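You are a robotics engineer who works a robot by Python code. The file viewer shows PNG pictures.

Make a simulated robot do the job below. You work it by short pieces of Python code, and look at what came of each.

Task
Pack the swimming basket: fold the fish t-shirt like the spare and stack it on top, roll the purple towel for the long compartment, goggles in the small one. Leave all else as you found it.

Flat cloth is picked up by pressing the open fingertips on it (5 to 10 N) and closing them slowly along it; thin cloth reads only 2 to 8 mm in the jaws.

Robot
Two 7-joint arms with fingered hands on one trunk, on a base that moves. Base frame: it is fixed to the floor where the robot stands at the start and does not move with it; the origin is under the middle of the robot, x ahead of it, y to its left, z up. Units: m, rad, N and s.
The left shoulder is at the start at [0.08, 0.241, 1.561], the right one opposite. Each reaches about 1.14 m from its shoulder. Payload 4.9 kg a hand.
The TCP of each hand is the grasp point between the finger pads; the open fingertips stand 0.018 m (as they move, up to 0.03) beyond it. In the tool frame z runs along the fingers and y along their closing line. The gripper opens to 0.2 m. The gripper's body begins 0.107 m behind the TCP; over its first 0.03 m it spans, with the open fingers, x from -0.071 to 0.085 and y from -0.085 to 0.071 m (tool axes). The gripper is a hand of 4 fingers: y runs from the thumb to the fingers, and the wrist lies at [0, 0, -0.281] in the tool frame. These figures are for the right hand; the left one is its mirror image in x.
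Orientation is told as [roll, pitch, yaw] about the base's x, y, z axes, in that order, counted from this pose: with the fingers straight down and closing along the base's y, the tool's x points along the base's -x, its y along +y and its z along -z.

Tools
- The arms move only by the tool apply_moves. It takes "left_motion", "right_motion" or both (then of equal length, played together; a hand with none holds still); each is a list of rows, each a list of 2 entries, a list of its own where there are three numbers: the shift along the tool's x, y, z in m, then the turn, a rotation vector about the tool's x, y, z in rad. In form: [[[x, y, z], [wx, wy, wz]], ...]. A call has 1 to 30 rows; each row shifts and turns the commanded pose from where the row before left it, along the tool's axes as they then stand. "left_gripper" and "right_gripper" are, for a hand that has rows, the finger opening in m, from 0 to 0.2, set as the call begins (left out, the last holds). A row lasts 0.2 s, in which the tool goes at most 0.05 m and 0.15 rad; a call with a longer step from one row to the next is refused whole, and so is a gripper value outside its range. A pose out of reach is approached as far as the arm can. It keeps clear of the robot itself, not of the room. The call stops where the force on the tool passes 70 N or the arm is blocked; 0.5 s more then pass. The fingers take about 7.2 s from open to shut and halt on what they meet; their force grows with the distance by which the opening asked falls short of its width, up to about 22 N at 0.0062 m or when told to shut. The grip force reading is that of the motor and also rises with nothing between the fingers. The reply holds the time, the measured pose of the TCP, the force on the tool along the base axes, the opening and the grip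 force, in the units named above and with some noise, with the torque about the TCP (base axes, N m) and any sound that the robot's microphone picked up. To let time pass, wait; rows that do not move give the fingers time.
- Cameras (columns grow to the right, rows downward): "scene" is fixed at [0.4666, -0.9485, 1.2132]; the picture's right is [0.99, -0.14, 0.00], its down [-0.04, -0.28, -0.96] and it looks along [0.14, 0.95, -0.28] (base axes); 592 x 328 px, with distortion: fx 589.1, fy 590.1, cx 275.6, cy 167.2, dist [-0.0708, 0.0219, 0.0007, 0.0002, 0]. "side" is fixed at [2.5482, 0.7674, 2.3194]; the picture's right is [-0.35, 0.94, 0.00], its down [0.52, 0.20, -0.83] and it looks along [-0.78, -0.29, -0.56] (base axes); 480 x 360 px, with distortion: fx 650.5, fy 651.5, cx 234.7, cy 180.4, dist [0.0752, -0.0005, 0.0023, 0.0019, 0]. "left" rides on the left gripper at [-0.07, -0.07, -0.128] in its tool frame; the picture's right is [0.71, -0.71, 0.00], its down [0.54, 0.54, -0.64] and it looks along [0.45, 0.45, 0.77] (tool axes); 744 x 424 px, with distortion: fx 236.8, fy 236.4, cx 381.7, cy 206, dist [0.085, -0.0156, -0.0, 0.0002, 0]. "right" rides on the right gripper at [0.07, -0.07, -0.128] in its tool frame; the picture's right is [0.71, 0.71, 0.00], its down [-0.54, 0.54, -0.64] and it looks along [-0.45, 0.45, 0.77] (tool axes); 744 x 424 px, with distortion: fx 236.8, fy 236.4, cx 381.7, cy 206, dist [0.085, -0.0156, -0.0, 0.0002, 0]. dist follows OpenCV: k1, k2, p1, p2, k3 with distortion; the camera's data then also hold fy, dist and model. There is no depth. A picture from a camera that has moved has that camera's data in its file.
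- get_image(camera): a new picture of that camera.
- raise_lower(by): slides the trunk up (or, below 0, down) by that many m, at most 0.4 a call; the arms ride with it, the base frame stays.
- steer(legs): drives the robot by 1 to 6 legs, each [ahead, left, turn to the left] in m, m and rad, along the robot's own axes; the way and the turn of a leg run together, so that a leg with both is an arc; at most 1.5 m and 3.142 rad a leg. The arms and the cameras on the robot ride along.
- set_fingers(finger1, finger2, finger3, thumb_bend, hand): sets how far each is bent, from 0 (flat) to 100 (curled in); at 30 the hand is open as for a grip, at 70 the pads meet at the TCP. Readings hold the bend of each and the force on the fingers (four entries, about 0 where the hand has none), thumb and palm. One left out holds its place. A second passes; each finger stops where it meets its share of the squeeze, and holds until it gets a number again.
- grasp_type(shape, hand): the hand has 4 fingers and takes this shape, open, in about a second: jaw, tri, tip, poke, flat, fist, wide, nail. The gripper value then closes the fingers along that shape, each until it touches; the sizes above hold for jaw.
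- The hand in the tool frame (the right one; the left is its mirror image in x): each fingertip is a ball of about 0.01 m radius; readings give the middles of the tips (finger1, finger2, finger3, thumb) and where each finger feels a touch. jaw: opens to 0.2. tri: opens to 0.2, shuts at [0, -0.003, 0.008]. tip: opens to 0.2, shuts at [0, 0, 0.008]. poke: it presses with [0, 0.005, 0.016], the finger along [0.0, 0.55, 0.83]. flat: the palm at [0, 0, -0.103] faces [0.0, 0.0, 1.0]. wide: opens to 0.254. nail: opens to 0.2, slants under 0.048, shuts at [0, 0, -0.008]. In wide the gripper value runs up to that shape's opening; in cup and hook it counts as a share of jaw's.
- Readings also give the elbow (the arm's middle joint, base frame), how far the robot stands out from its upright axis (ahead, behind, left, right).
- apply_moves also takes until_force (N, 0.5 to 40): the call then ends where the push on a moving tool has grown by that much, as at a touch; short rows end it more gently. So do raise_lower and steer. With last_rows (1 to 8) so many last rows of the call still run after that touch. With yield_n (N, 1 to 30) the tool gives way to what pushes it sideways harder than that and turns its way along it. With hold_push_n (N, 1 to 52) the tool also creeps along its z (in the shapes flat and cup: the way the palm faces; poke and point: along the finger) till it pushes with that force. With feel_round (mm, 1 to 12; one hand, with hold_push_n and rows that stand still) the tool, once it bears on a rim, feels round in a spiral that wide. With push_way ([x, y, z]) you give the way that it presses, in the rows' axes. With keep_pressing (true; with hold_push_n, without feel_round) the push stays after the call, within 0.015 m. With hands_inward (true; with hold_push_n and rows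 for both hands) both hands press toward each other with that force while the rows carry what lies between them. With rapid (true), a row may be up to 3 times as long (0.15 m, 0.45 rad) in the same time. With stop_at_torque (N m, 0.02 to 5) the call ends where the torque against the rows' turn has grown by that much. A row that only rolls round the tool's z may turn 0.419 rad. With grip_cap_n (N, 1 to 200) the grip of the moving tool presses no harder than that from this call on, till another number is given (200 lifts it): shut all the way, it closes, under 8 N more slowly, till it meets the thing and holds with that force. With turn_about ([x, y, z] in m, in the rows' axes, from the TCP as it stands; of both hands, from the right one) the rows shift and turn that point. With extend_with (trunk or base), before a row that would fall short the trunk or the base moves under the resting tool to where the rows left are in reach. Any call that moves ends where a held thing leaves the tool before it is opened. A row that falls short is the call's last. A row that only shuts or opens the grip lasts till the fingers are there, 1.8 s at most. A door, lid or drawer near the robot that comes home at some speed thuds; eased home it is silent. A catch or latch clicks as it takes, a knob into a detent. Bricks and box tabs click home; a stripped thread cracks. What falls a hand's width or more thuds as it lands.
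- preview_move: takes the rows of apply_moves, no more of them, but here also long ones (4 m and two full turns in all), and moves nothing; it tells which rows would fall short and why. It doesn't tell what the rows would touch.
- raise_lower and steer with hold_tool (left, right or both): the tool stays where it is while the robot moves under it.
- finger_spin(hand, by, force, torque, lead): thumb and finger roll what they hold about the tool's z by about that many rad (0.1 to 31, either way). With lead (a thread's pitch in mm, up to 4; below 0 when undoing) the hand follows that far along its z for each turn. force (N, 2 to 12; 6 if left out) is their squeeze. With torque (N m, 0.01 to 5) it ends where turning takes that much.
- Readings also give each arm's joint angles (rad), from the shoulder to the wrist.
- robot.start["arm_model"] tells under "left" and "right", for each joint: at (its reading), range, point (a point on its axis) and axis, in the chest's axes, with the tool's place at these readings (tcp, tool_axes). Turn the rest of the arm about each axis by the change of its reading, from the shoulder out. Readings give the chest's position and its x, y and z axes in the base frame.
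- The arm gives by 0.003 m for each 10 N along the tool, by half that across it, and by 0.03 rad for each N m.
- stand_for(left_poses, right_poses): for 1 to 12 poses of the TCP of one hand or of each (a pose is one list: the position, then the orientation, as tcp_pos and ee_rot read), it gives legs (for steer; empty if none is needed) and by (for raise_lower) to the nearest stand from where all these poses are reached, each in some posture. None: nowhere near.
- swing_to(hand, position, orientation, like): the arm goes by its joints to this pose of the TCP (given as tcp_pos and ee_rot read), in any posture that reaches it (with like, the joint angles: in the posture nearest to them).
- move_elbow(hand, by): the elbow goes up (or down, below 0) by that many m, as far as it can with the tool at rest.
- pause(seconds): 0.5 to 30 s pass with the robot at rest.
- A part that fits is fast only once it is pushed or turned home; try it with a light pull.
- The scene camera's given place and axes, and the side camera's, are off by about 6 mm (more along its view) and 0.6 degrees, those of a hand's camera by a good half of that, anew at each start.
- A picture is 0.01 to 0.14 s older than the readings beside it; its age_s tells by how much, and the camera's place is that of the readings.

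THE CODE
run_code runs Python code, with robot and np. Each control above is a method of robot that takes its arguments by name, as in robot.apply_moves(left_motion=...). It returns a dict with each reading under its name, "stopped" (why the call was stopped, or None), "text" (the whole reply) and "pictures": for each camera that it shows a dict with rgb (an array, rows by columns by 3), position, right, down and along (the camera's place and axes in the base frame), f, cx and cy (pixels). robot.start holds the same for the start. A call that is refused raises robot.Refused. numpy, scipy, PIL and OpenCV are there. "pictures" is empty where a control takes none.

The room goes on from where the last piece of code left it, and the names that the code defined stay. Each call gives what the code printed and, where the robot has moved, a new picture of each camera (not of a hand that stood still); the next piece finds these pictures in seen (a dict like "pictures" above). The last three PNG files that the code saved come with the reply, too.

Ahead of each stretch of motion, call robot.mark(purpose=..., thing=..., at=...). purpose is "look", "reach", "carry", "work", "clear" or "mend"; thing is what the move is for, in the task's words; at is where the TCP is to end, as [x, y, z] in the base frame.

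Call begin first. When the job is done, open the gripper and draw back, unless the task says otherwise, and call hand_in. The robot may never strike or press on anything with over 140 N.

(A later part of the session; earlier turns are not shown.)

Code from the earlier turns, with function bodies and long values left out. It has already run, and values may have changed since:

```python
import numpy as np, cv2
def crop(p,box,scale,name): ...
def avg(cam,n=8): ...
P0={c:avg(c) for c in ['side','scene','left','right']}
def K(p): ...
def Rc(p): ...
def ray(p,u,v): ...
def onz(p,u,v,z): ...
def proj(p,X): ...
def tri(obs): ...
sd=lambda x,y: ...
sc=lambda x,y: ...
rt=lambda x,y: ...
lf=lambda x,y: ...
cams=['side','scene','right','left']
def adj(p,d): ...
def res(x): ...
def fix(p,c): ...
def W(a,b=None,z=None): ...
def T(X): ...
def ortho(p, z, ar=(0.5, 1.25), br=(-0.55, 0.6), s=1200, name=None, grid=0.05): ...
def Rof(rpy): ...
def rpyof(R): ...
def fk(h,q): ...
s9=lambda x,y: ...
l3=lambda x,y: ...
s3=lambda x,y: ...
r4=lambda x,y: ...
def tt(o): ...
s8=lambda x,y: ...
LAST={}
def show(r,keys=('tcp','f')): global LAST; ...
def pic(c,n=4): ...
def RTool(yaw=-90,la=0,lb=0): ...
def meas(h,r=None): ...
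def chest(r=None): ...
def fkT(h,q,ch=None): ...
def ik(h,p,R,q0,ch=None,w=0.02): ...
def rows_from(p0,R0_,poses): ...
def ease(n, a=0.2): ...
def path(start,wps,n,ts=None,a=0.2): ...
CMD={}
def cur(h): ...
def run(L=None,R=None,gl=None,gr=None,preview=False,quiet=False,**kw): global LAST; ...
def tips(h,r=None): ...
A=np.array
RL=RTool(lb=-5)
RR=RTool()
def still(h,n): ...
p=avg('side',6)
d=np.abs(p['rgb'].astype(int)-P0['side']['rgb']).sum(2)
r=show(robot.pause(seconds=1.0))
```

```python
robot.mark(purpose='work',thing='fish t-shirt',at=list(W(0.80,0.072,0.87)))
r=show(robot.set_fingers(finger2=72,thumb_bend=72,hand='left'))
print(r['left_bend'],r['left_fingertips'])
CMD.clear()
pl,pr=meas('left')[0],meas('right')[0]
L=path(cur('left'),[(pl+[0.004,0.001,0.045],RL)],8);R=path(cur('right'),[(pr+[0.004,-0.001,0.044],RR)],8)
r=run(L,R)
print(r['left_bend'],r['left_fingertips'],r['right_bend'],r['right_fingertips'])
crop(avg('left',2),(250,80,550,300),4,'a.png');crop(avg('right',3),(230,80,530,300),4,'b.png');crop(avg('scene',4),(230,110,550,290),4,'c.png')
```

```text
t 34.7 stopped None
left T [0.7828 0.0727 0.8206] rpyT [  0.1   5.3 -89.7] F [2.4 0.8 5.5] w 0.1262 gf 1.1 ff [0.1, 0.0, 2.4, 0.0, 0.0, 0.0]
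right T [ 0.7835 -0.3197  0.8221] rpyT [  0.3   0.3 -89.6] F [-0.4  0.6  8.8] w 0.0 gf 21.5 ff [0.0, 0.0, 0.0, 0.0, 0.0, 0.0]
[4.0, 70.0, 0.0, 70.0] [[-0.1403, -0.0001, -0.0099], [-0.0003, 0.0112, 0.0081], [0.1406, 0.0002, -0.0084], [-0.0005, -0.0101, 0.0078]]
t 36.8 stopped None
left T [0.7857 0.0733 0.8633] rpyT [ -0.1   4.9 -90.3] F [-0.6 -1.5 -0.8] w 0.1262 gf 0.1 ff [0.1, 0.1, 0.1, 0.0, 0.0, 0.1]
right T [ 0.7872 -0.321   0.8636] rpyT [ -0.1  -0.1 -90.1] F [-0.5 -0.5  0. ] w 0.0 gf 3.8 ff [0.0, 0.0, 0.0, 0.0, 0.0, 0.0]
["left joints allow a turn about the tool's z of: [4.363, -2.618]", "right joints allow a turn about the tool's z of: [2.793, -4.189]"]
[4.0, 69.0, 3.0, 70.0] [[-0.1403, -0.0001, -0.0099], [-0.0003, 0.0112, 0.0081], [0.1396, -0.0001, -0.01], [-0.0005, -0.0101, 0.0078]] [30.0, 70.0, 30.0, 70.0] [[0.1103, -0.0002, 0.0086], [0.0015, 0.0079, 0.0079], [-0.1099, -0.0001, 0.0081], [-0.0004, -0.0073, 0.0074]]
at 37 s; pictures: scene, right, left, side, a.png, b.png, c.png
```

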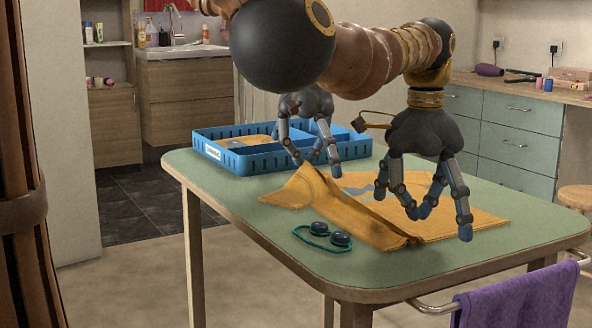

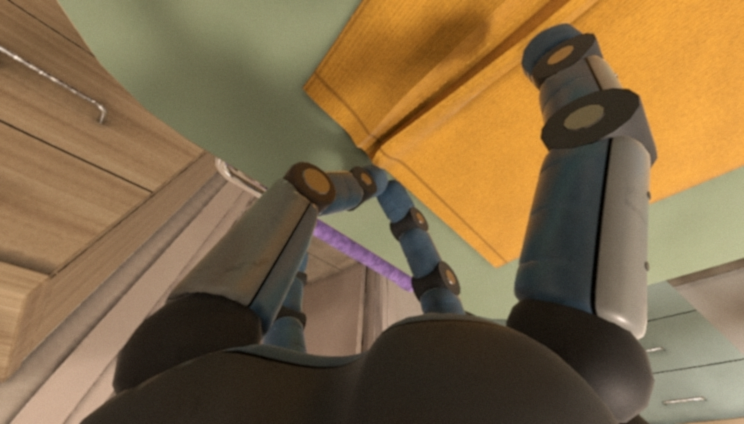

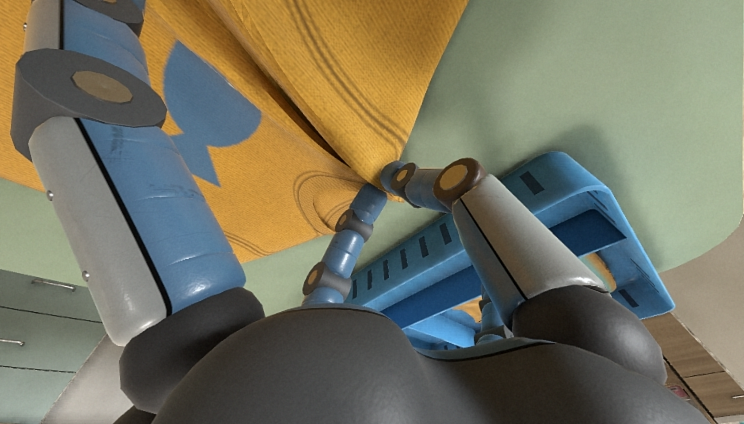

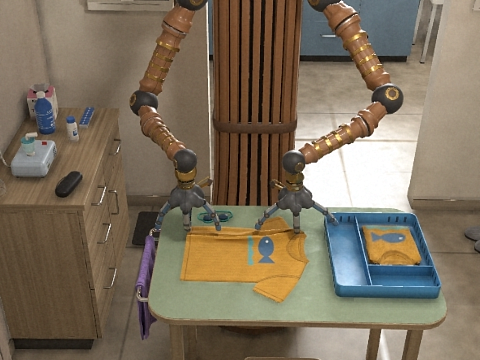

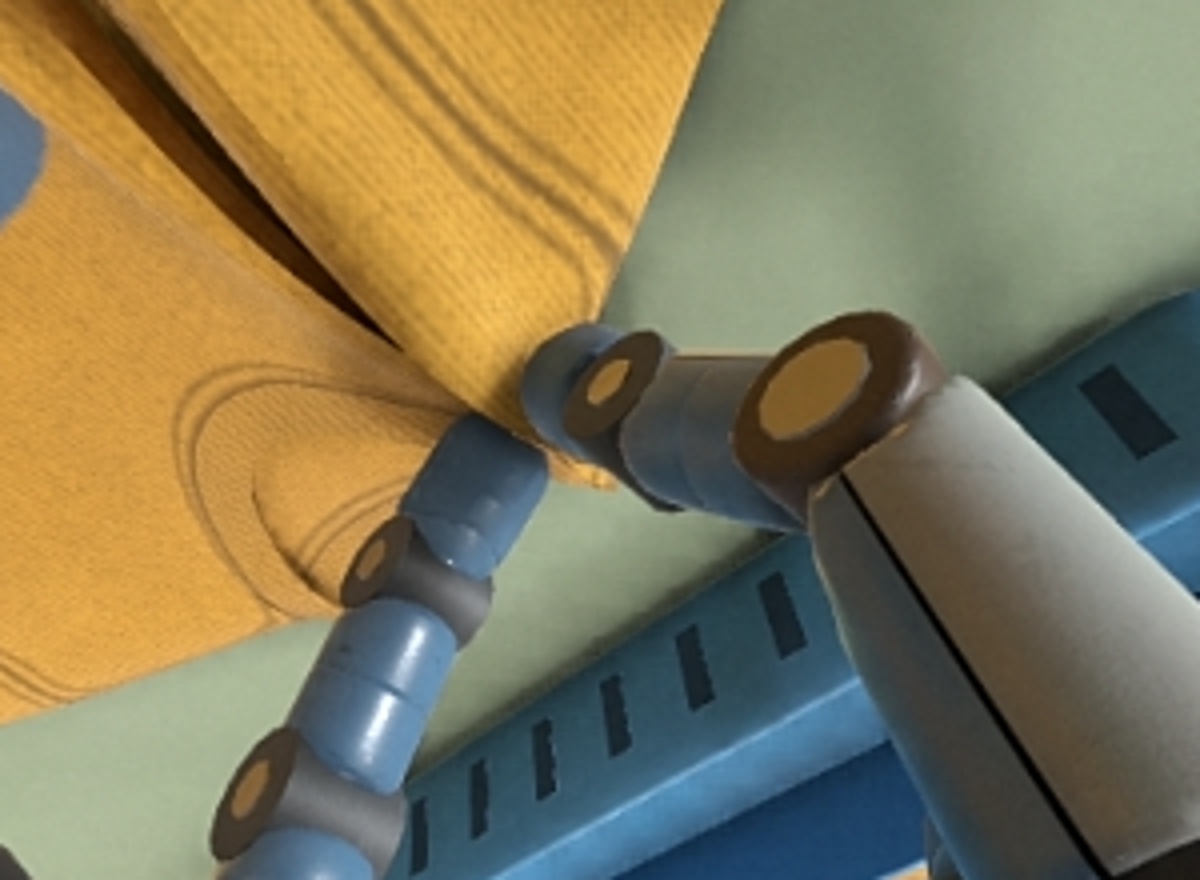

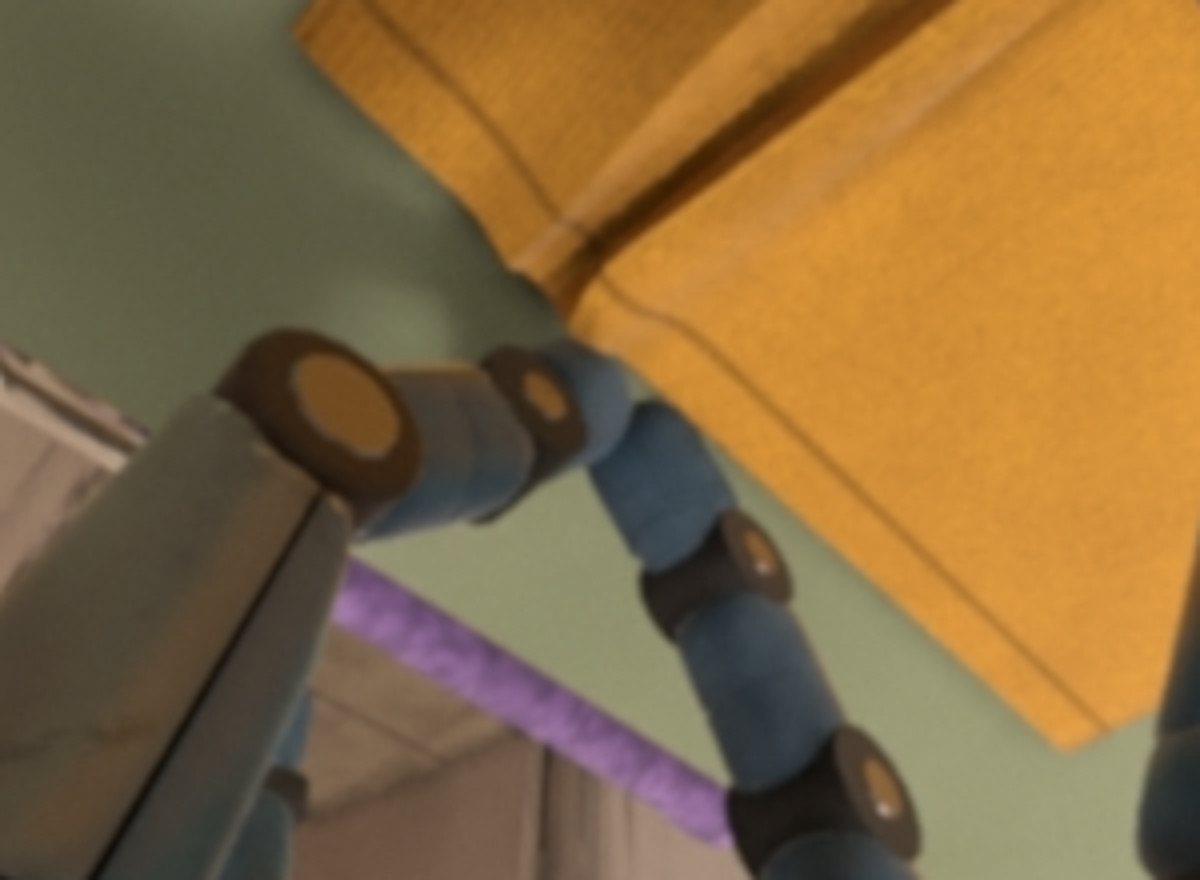

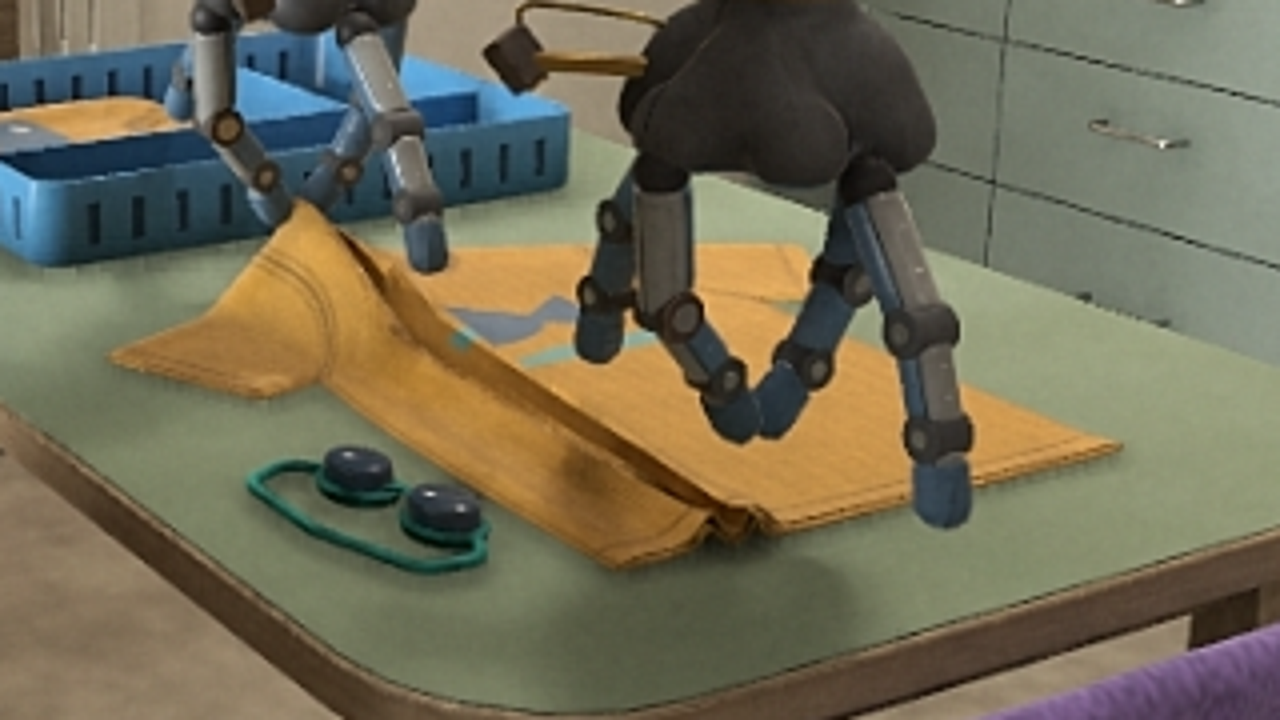

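```python
C={c:pic(c) for c in cams}
ortho(C['right'],0.803,ar=(0.68,1.05),br=(-0.40,-0.10),s=3000,name='a.png',grid=0.02);
ortho(C['side'],0.803,ar=(0.58,1.15),br=(-0.42,0.25),s=1800,name='b.png');
crop(C['scene'],(370,215,450,265),14,'c.png')
```

```text
at 37 s; pictures: a.png, b.png, c.png
```

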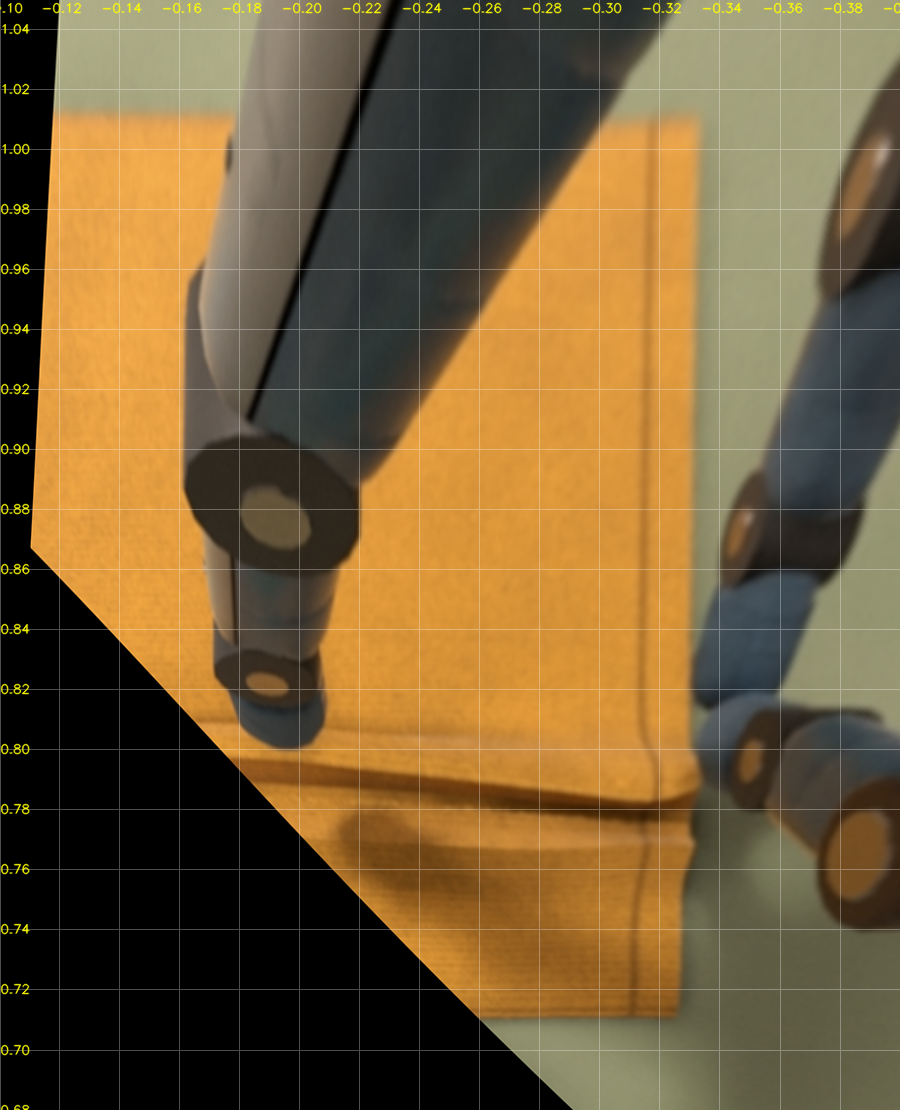

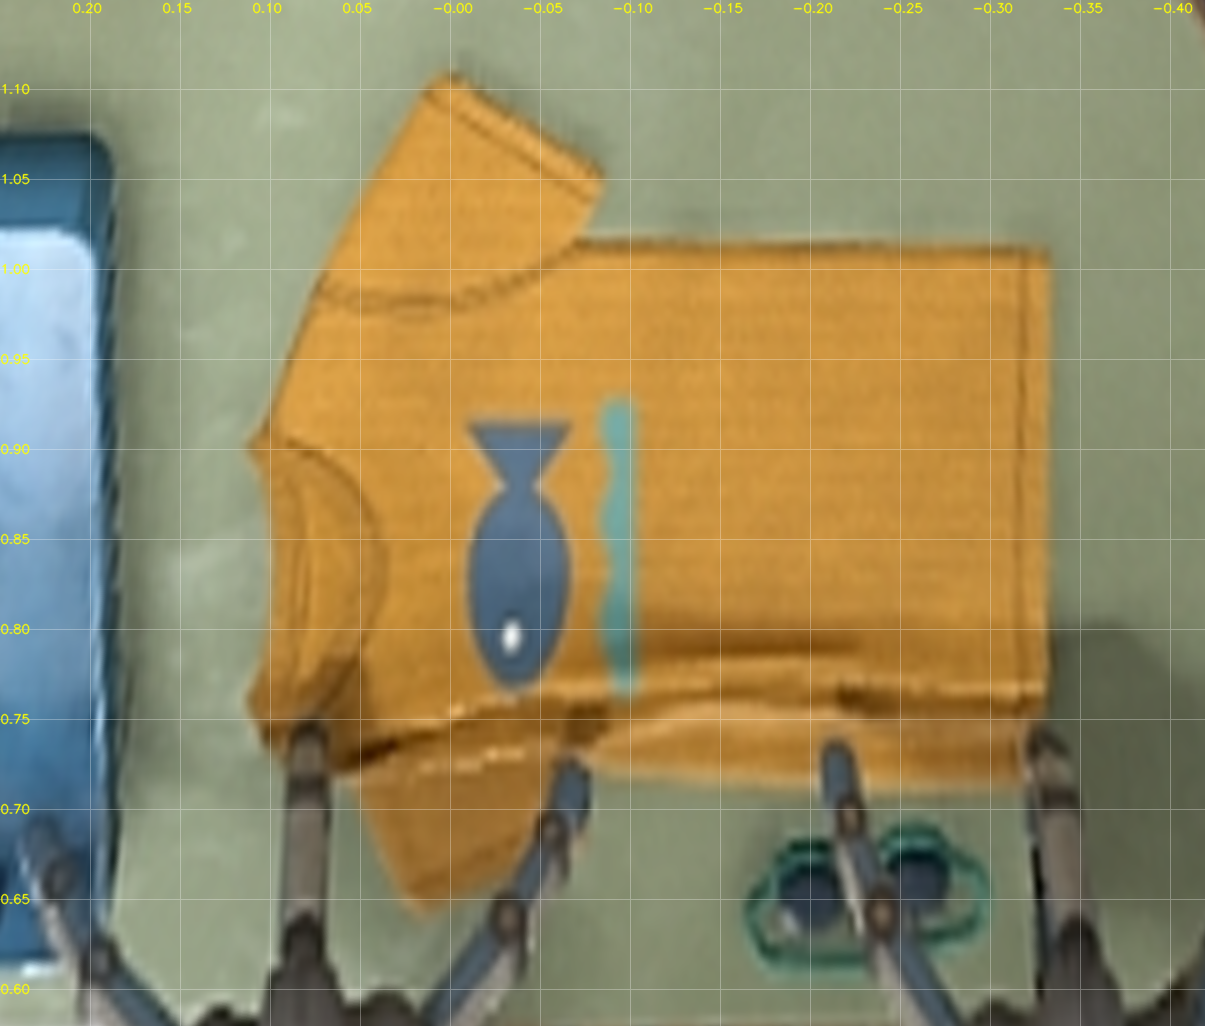

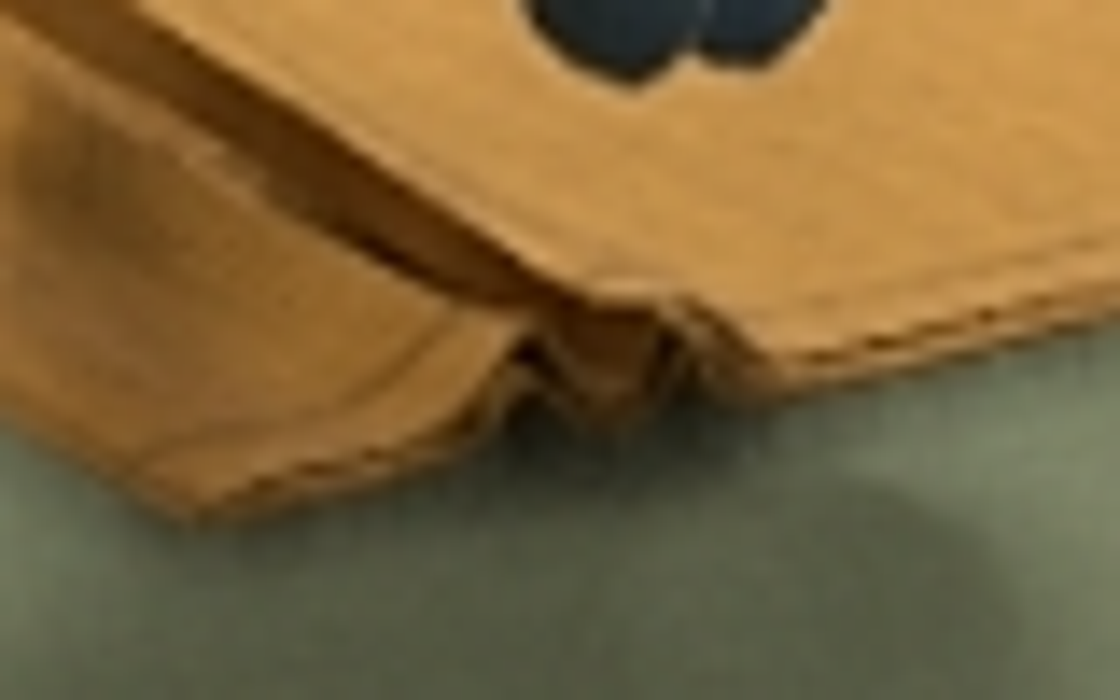

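```python
robot.mark(purpose='mend',thing='fish t-shirt',at=list(W(0.775,-0.308,0.821)))
R=path(cur('right'),[(A([0.776,-0.309,0.855]),RR),(A([0.775,-0.308,0.823]),RR)],12,ts=[.65,1],a=.1)
r=run(None,R,None,0.047)
print(r['right_bend'],tips('right'))
r=run(None,still('right',4),hold_push_n=7)
print(r['right_bend'],tips('right'))
```

```text
t 39.6 stopped None
left T [0.7857 0.0735 0.8634] rpyT [ -0.1   4.9 -90.3] F [-0.6 -1.5 -0.8] w 0.1262 gf 0.0 ff [0.0, 0.0, 0.0, 0.0, 0.0, 0.0]
right T [ 0.7748 -0.3077  0.8209] rpyT [ -0.1  -0.1 -90.1] F [-2.1 -1.4  2.1] w 0.0483 gf 0.0 ff [0.1, 0.0, 0.1, 0.0, 0.0, 0.1]
["right joints allow a turn about the tool's z of: [2.793, -4.363]"]
[0.0, 61.0, 0.0, 60.0] [[ 0.7761 -0.1623  0.8337]
 [ 0.8076 -0.307   0.8128]
 [ 0.7747 -0.4542  0.834 ]
 [ 0.7419 -0.3074  0.8127]]
t 40.6 stopped None
left T [0.7856 0.0737 0.8633] rpyT [ -0.1   4.9 -90.3] F [-0.6 -1.5 -0.8] w 0.1262 gf 0.1 ff [0.0, 0.1, 0.0, 0.1, 0.1, 0.1]
right T [ 0.7743 -0.308   0.8206] rpyT [ -0.2  -0.1 -90.1] F [-2.9 -0.6  8.1] w 0.0467 gf 0.1 ff [0.0, 0.0, 0.1, 0.0, 0.0, 0.0]
["right joints allow a turn about the tool's z of: [2.793, -4.363]"]
[0.0, 61.0, 0.0, 61.0] [[ 0.7756 -0.1625  0.8334]
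 [ 0.8071 -0.3072  0.8125]
 [ 0.7742 -0.4544  0.8337]
 [ 0.7414 -0.3076  0.8124]]
at 41 s; pictures: scene, right, side
```

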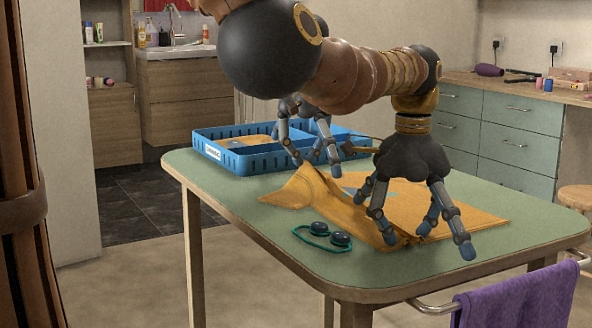

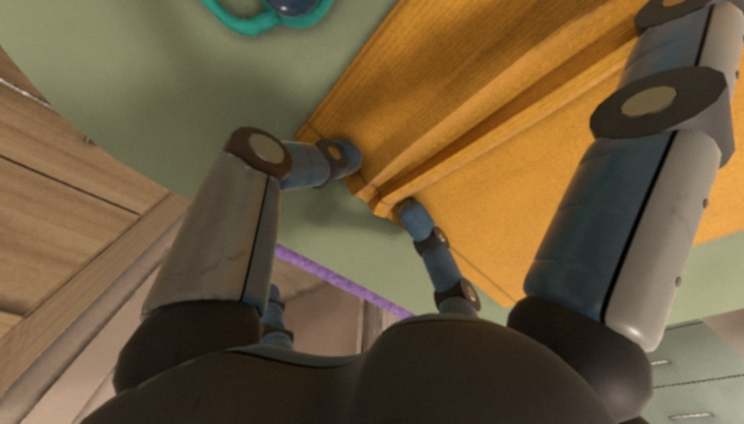

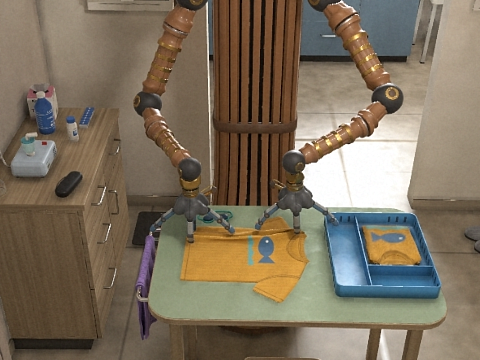

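```python
r=run(None,still('right',8),None,0.003)
print(r['right_bend'],tips('right'))
crop(avg('right',3),(230,80,530,300),4,'b.png');crop(avg('scene',4),(350,180,490,275),8,'c.png')
```

```text
t 44.2 stopped None
left T [0.7856 0.0737 0.8634] rpyT [ -0.1   4.9 -90.3] F [-0.7 -1.5 -0.8] w 0.1262 gf 0.0 ff [0.0, 0.0, 0.1, 0.0, 0.0, 0.0]
right T [ 0.7747 -0.3079  0.8207] rpyT [  0.   -0.1 -90.1] F [ 0.4 -1.7  6.9] w 0.0015 gf 21.9 ff [0.0, 0.1, 0.0, 0.0, 0.1, 0.0]
["right joints allow a turn about the tool's z of: [2.793, -4.363]"]
[26.0, 69.0, 26.0, 70.0] [[ 0.7747 -0.1922  0.8144]
 [ 0.7879 -0.3074  0.8126]
 [ 0.7748 -0.4233  0.8152]
 [ 0.7672 -0.3076  0.8123]]
at 44 s; pictures: scene, right, side, b.png, c.png
```

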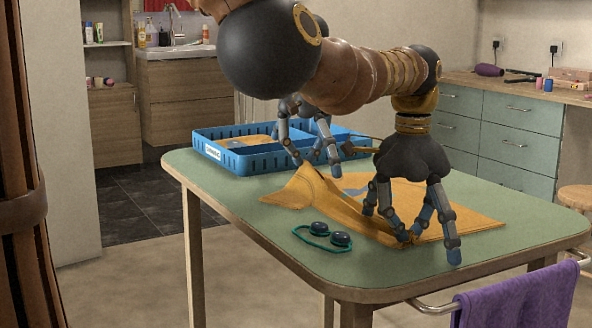

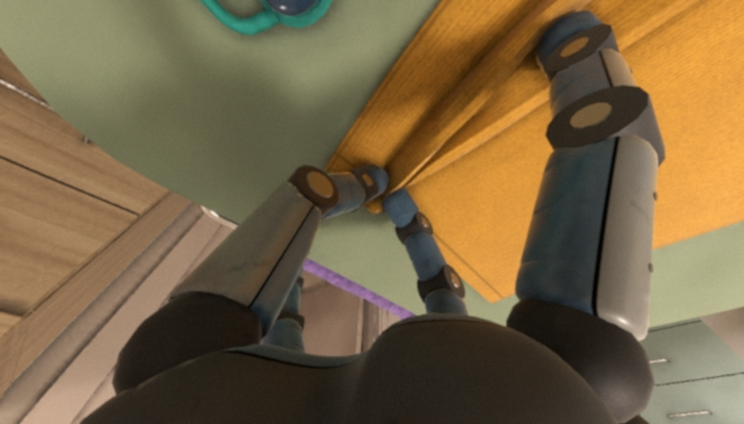

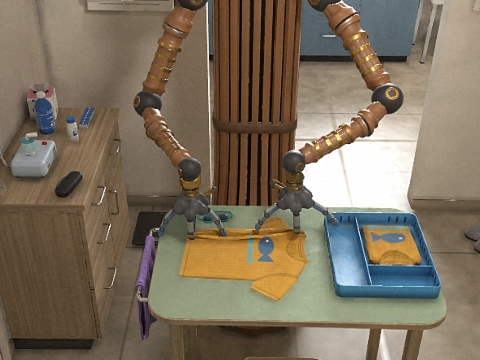

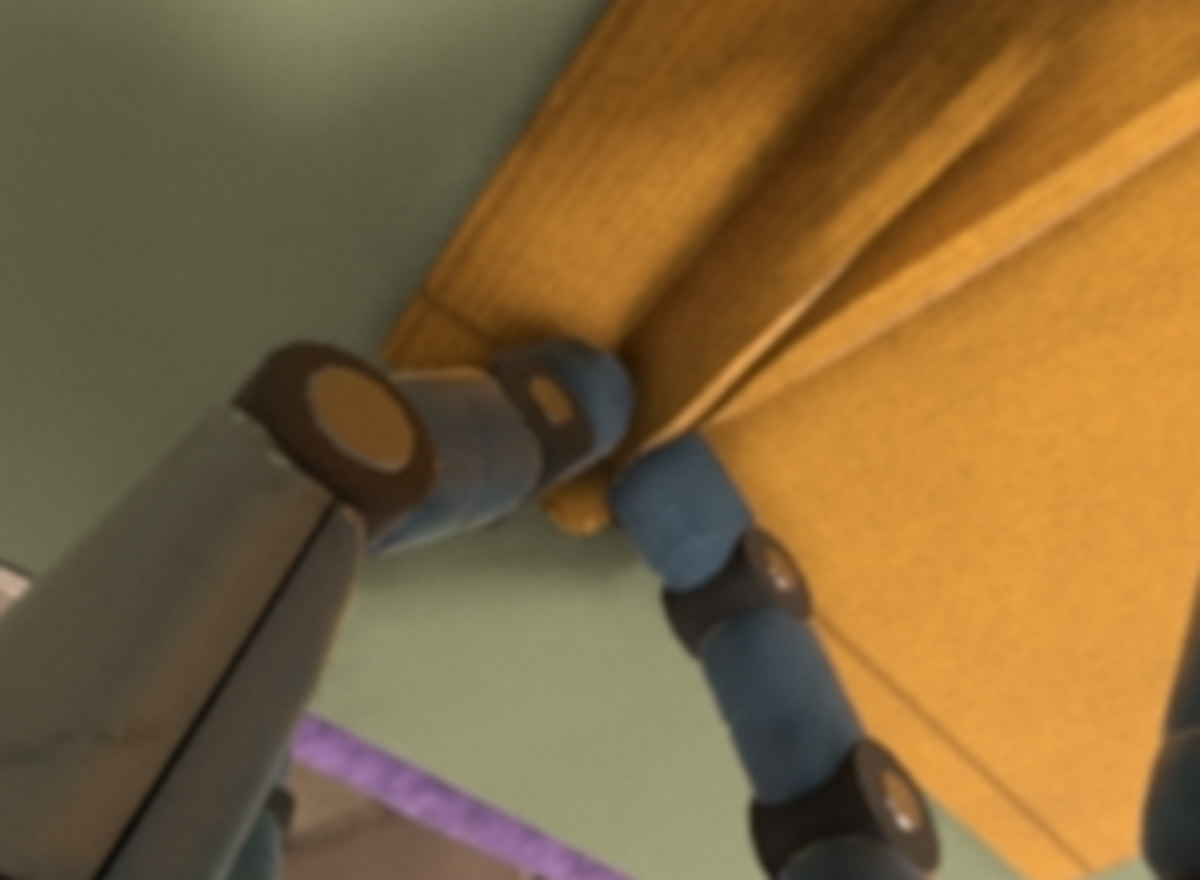

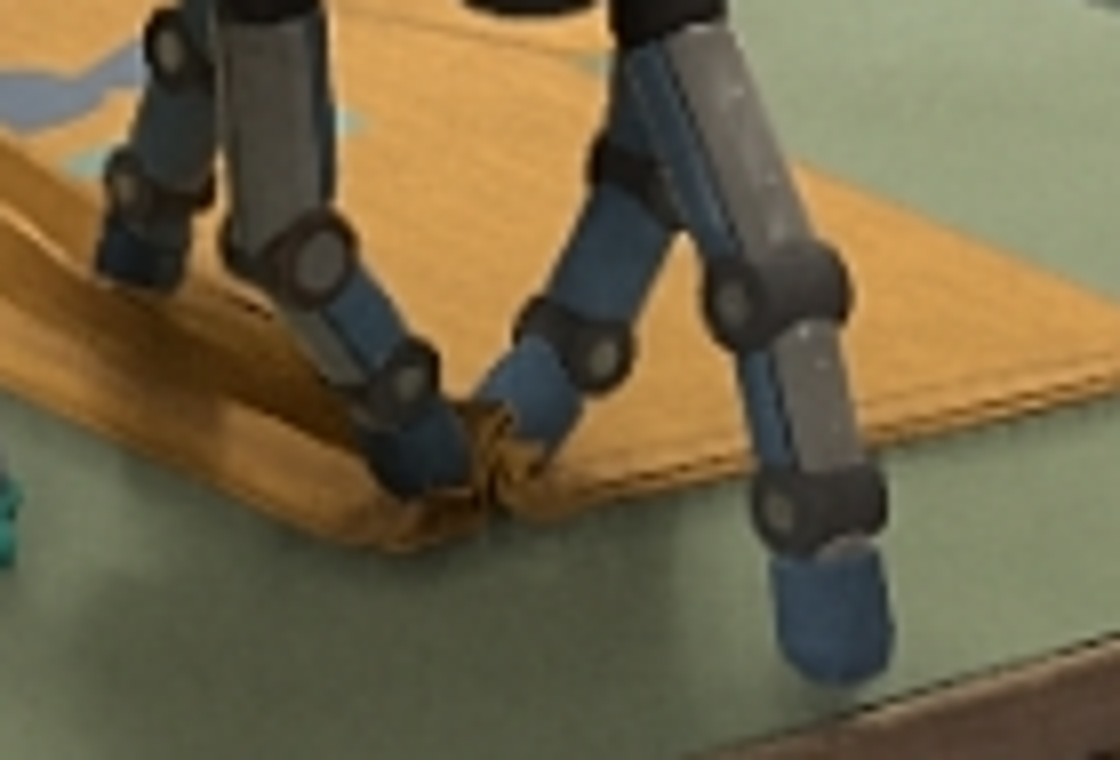

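```python
r=show(robot.set_fingers(finger1=0,finger3=0,finger2=72,thumb_bend=72,hand='right'))
print(r['right_bend'],r['right_fingertips'])
robot.mark(purpose='work',thing='fish t-shirt',at=list(W(0.80,-0.31,0.92)))
CMD.pop('right',None)
L=path(cur('left'),[(A([0.787,0.073,0.870]),RL),(A([0.80,0.073,0.925]),RTool())],12,ts=[.45,1])
R=path(cur('right'),[(A([0.781,-0.310,0.868]),RR),(A([0.80,-0.311,0.925]),RR)],12,ts=[.45,1])
r=run(L,R)
print(r['left_bend'],r['left_fingertips'],r['right_bend'],r['right_fingertips'])
crop(avg('scene',4),(230,90,550,290),4,'c.png')
```

```text
t 45.3 stopped None
left T [0.7857 0.0737 0.8634] rpyT [ -0.1   4.9 -90.3] F [-0.7 -1.4 -0.8] w 0.1262 gf 0.0 ff [0.0, 0.0, 0.1, 0.0, 0.0, 0.0]
right T [ 0.7755 -0.3079  0.8209] rpyT [  0.2  -0.1 -90.1] F [ 2.  -0.8  7.8] w 0.1246 gf 0.0 ff [0.1, 0.0, 0.0, 0.0, 0.0, 0.1]
[11.0, 69.0, 10.0, 70.0] [[0.1385, 0.0006, -0.0092], [0.0002, 0.0118, 0.0079], [-0.1388, 0.0007, -0.0082], [-0.0001, -0.0101, 0.0077]]
t 48.1 stopped None
left T [0.799 0.073 0.923] rpyT [ -0.4  -0.2 -90.3] F [ 0.1 -1.6  0.3] w 0.1262 gf 0.1 ff [0.0, 0.0, 0.1, 0.0, 0.1, 0.0]
right T [ 0.7997 -0.3114  0.9223] rpyT [ -0.1  -0.1 -90.1] F [-1.5 -0.6 -0.3] w 0.1254 gf 0.1 ff [0.0, 0.1, 0.1, 0.0, 0.1, 0.0]
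["left joints allow a turn about the tool's z of: [4.363, -2.618]", "right joints allow a turn about the tool's z of: [2.793, -4.189]"]
[4.0, 69.0, 3.0, 70.0] [[-0.1403, -0.0001, -0.0099], [-0.0003, 0.0112, 0.0081], [0.1396, -0.0001, -0.01], [-0.0005, -0.0101, 0.0078]] [10.0, 69.0, 0.0, 70.0] [[0.1395, 0.0003, -0.0098], [0.0001, 0.0124, 0.0091], [-0.1404, 0.0005, -0.0098], [-0.0001, -0.0101, 0.0077]]
at 48 s; pictures: scene, right, left, side, c.png
```

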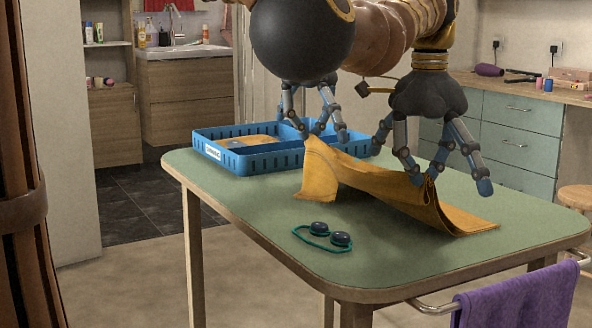

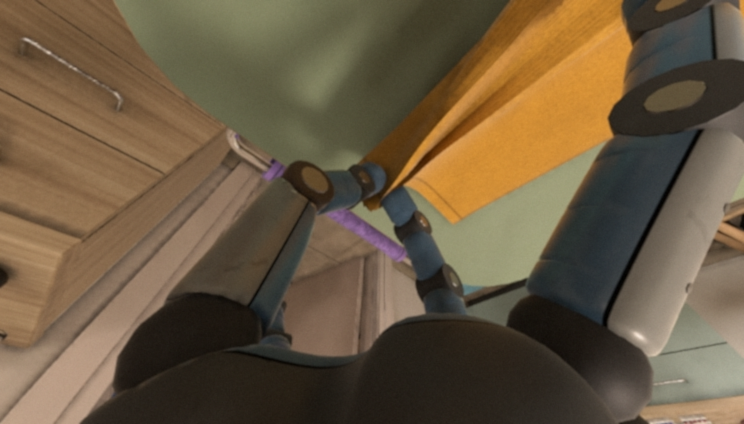

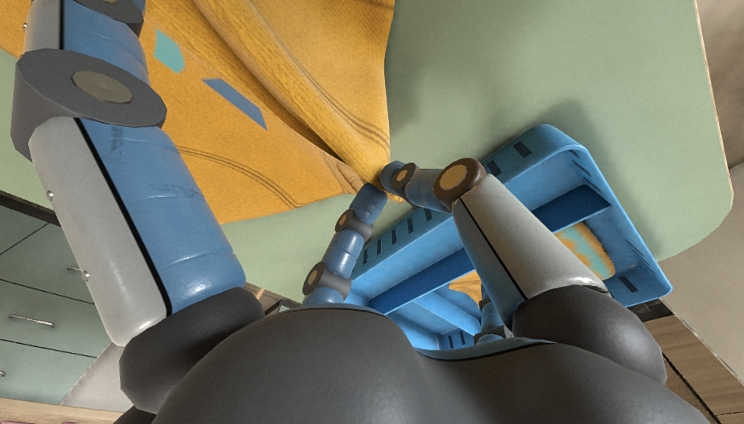

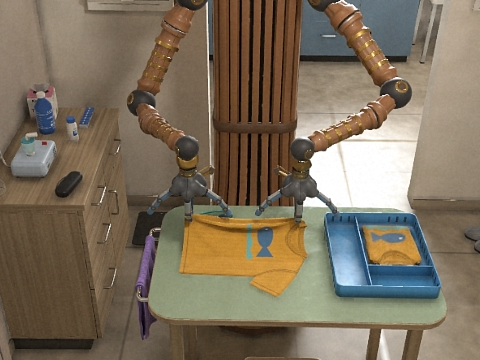

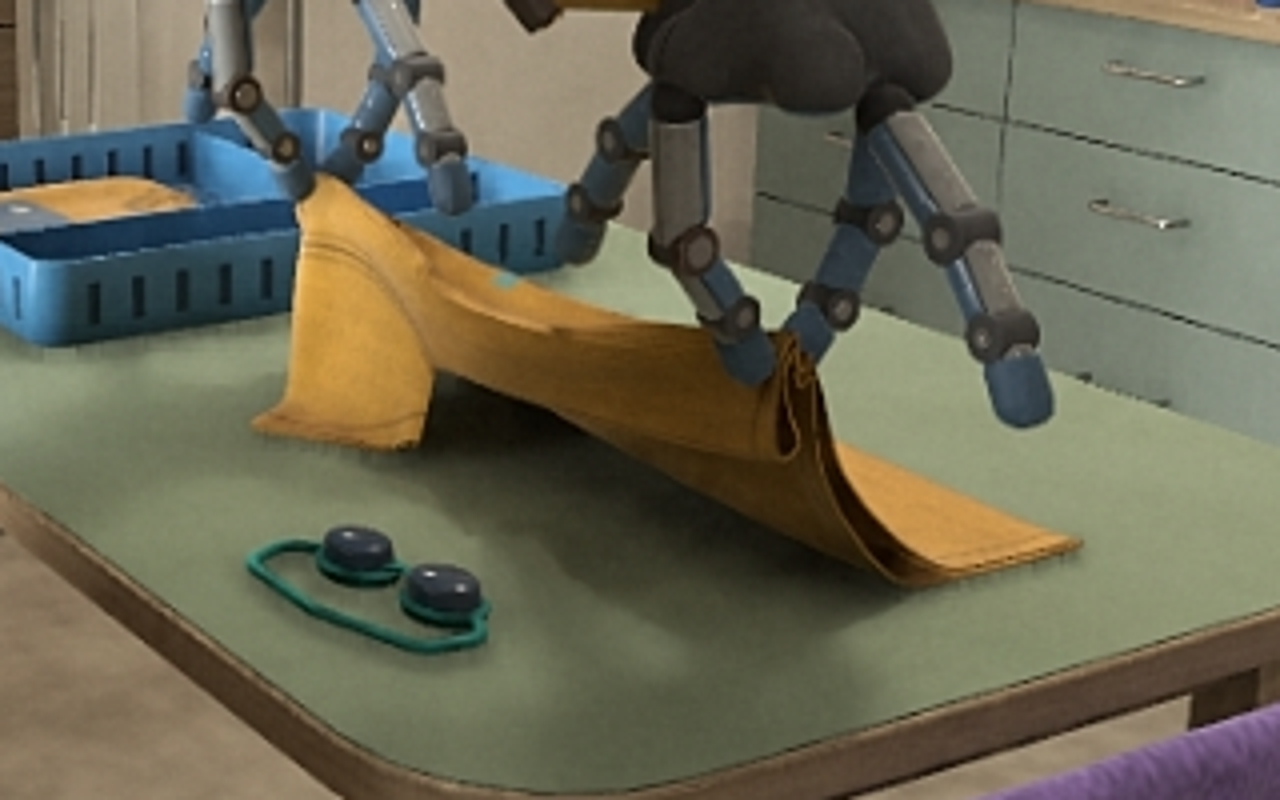

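```python
robot.mark(purpose='work',thing='fish t-shirt',at=list(W(0.78,0.074,1.17)))
L=path(cur('left'),[(A([0.80,0.074,1.04]),RTool()),(A([0.775,0.074,1.17]),RTool())],20,a=.3)
R=path(cur('right'),[(A([0.80,-0.313,1.04]),RR),(A([0.775,-0.313,1.17]),RR)],20,a=.3)
run(L,R,preview=True)
r=run(L,R)
print(r['left_joint angles'],r['right_joint angles'])
crop(avg('scene',4),(230,0,550,290),3.5,'c.png');crop(avg('side',4),(150,100,350,320),5,'b.png')
```

```text
left_motion 20 max step 0.018 0.0
right_motion 20 max step 0.018 0.0
every row is in reach
left fingertips at the last pose, as now bent (base frame): [[0.753, 0.19, 1.178], [0.718, 0.326, 1.16], [0.663, 0.455, 1.177], [0.698, 0.319, 1.16]]
right fingertips at the last pose, as now bent (base frame): [[0.789, 0.088, 1.177], [0.846, -0.04, 1.158], [0.88, -0.176, 1.177], [0.825, -0.047, 1.159]]
t 52.6 stopped None
left T [0.7747 0.0744 1.1674] rpyT [ -0.3  -0.2 -90.3] F [ 0.5 -1.  -3.4] w 0.1262 gf 0.0 ff [0.1, 0.1, 0.1, 0.0, 0.1, 0.0]
right T [ 0.7752 -0.3132  1.1666] rpyT [ -0.2  -0.1 -90.1] F [-0.3 -0.5  0.3] w 0.1254 gf 0.1 ff [0.2, 0.0, 0.1, 0.0, 0.1, 0.1]
["left joints allow a turn about the tool's z of: [4.189, -1.92]", "right joints allow a turn about the tool's z of: [1.92, -4.189]"]
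[0.866, 1.199, -1.606, 2.121, 1.236, -1.731, 1.232] [1.026, 1.237, -1.637, 2.138, 1.251, -1.695, 1.103]
at 53 s; pictures: scene, right, left, side, c.png, b.png
```

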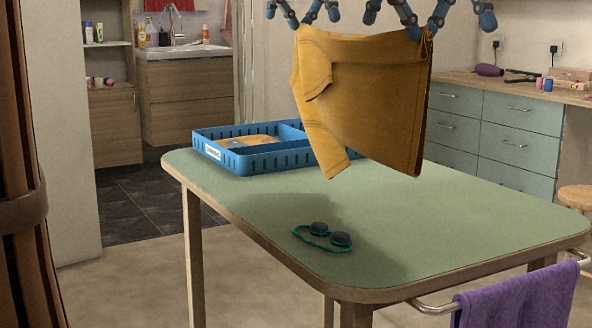

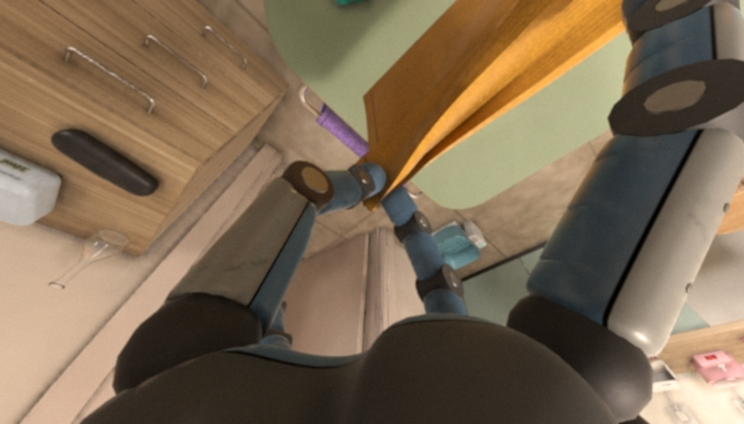

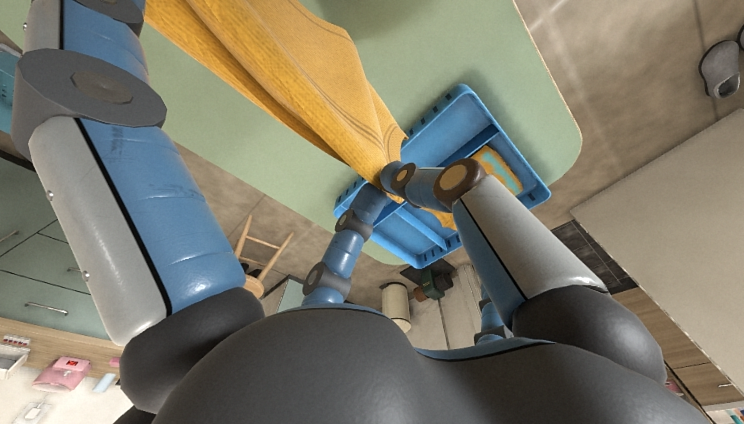

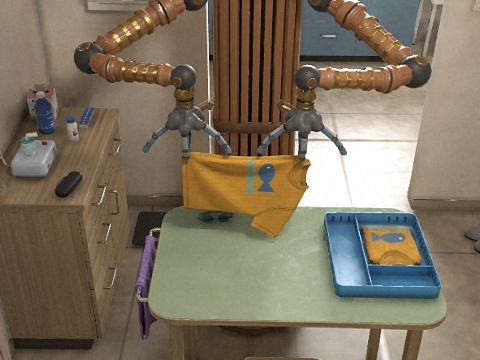

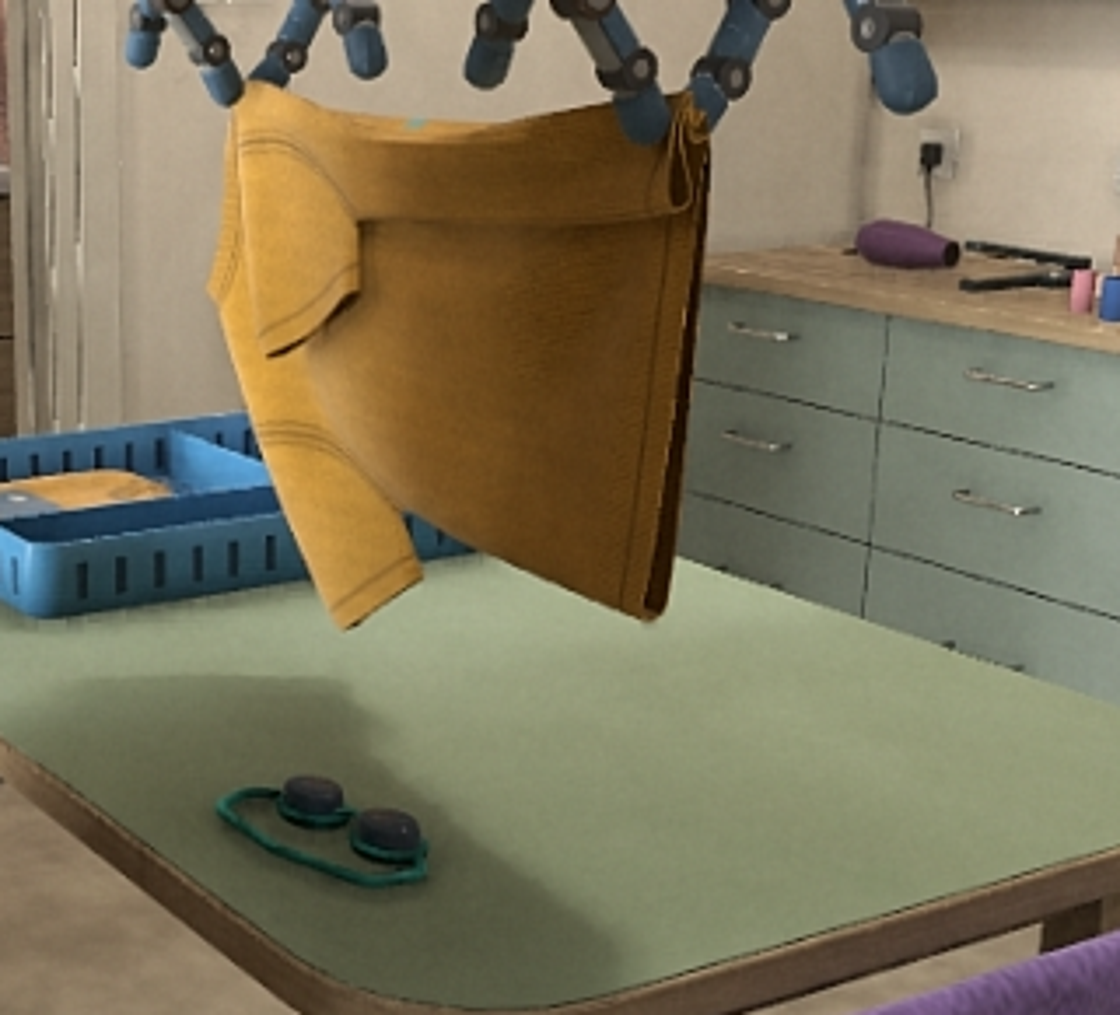

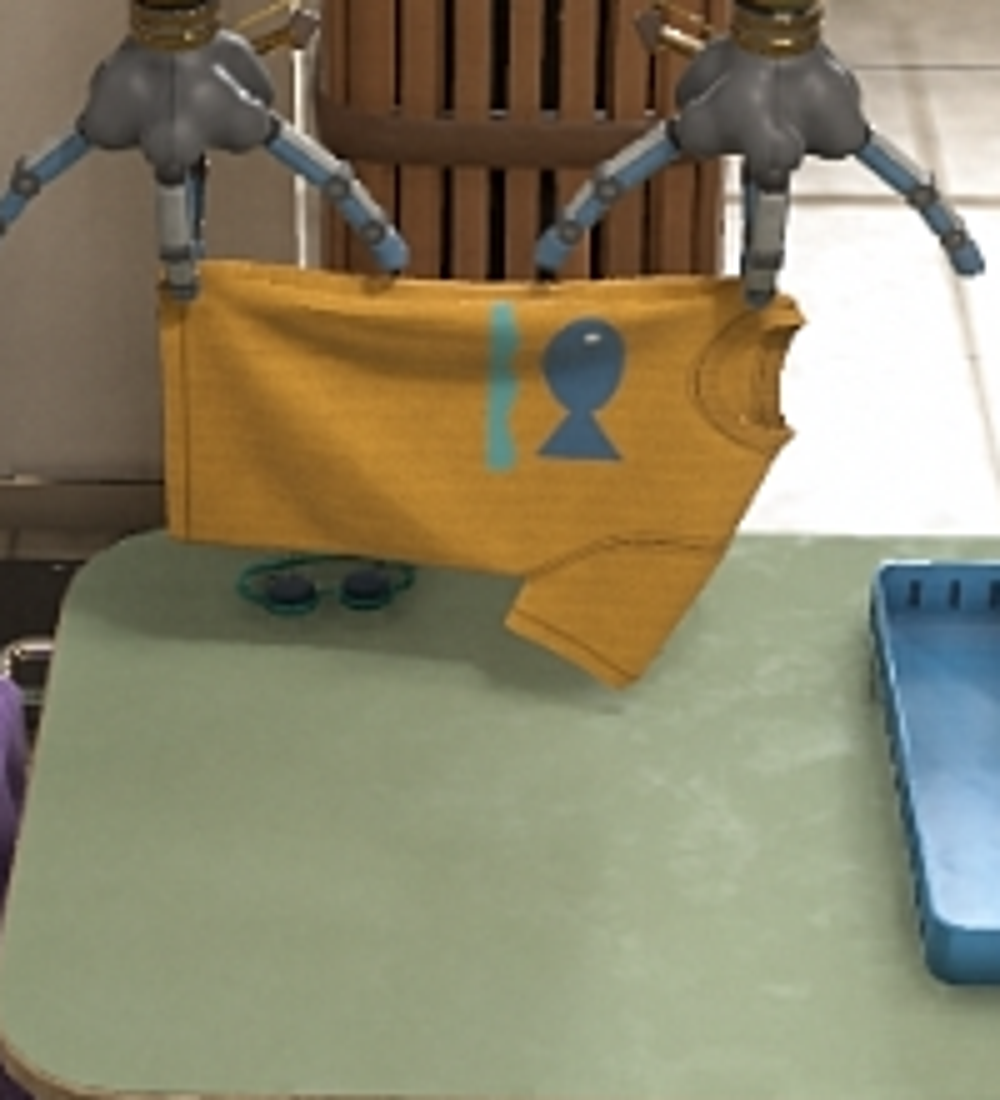

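```python
C={c:pic(c) for c in ('side','scene')}
def px(c,x0,y0,s): return lambda x,y:(C[c],x0+x/s-.5,y0+y/s-.5)
sd=px('side',150,100,5);sc=px('scene',230,0,3.5)
for n,a,b in [('far sleeve tip',(625,690),(343,630)),('far sleeve low',(505,625),(424,578)),('far armpit',(525,577),(405,511)),('far hem',(170,541),(652,622)),('far neck',(795,433),(209,288)),('hem top',(162,283),(708,110))]:
    print(n,tt([sd(*a),sc(*b)]))
def ona(p,u,v,a):
    d=T(ray(p,u,v));o=T(p['position']);return o+d*(a-o[0])/d[0]
def onb(p,u,v,b):
    d=T(ray(p,u,v));o=T(p['position']);return o+d*(b-o[1])/d[1]
for n,a in [('wave top',(500,303)),('wave bottom',(500,470)),('ridge mid',(500,282)),('tail',(580,459))]: print(n,ona(*sd(*a),0.785))
for n,a in [('near sleeve tip',(266,357)),('near sleeve low',(360,291)),('near armpit',(358,222)),('near hem',(685,211))]: print(n,ona(*sc(*a),0.765))
```

```text
far sleeve tip (array([ 0.8039, -0.0059,  0.8265]), [array([ 0., -0.]), array([0., 0.])])
far sleeve low (array([ 0.8024, -0.094 ,  0.8827]), [array([-0.1,  0.1]), array([-0.1, -0.1])])
far armpit (array([ 0.7966, -0.0805,  0.9211]), [array([-0.1,  0.2]), array([-0.3, -0.3])])
far hem (array([ 0.7642, -0.3366,  0.9259]), [array([ 0. , -0.1]), array([0.1, 0.1])])
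far neck (array([0.7698, 0.107 , 1.0305]), [array([-0.1,  0.1]), array([-0.1, -0.1])])
hem top (array([ 0.7874, -0.3291,  1.1602]), [array([ 0.2, -0.3]), array([0.5, 0.6])])
wave top [ 0.785  -0.1006  1.1448]
wave bottom [ 0.785  -0.099   1.0065]
ridge mid [ 0.785  -0.1008  1.1615]
tail [ 0.785  -0.0431  1.0169]
near sleeve tip [0.765  0.0258 0.998 ]
near sleeve low [ 0.765  -0.0778  1.0507]
near armpit [ 0.765  -0.0745  1.0889]
near hem [ 0.765  -0.3413  1.1182]
at 53 s; pictures: none, as the robot has not moved
```

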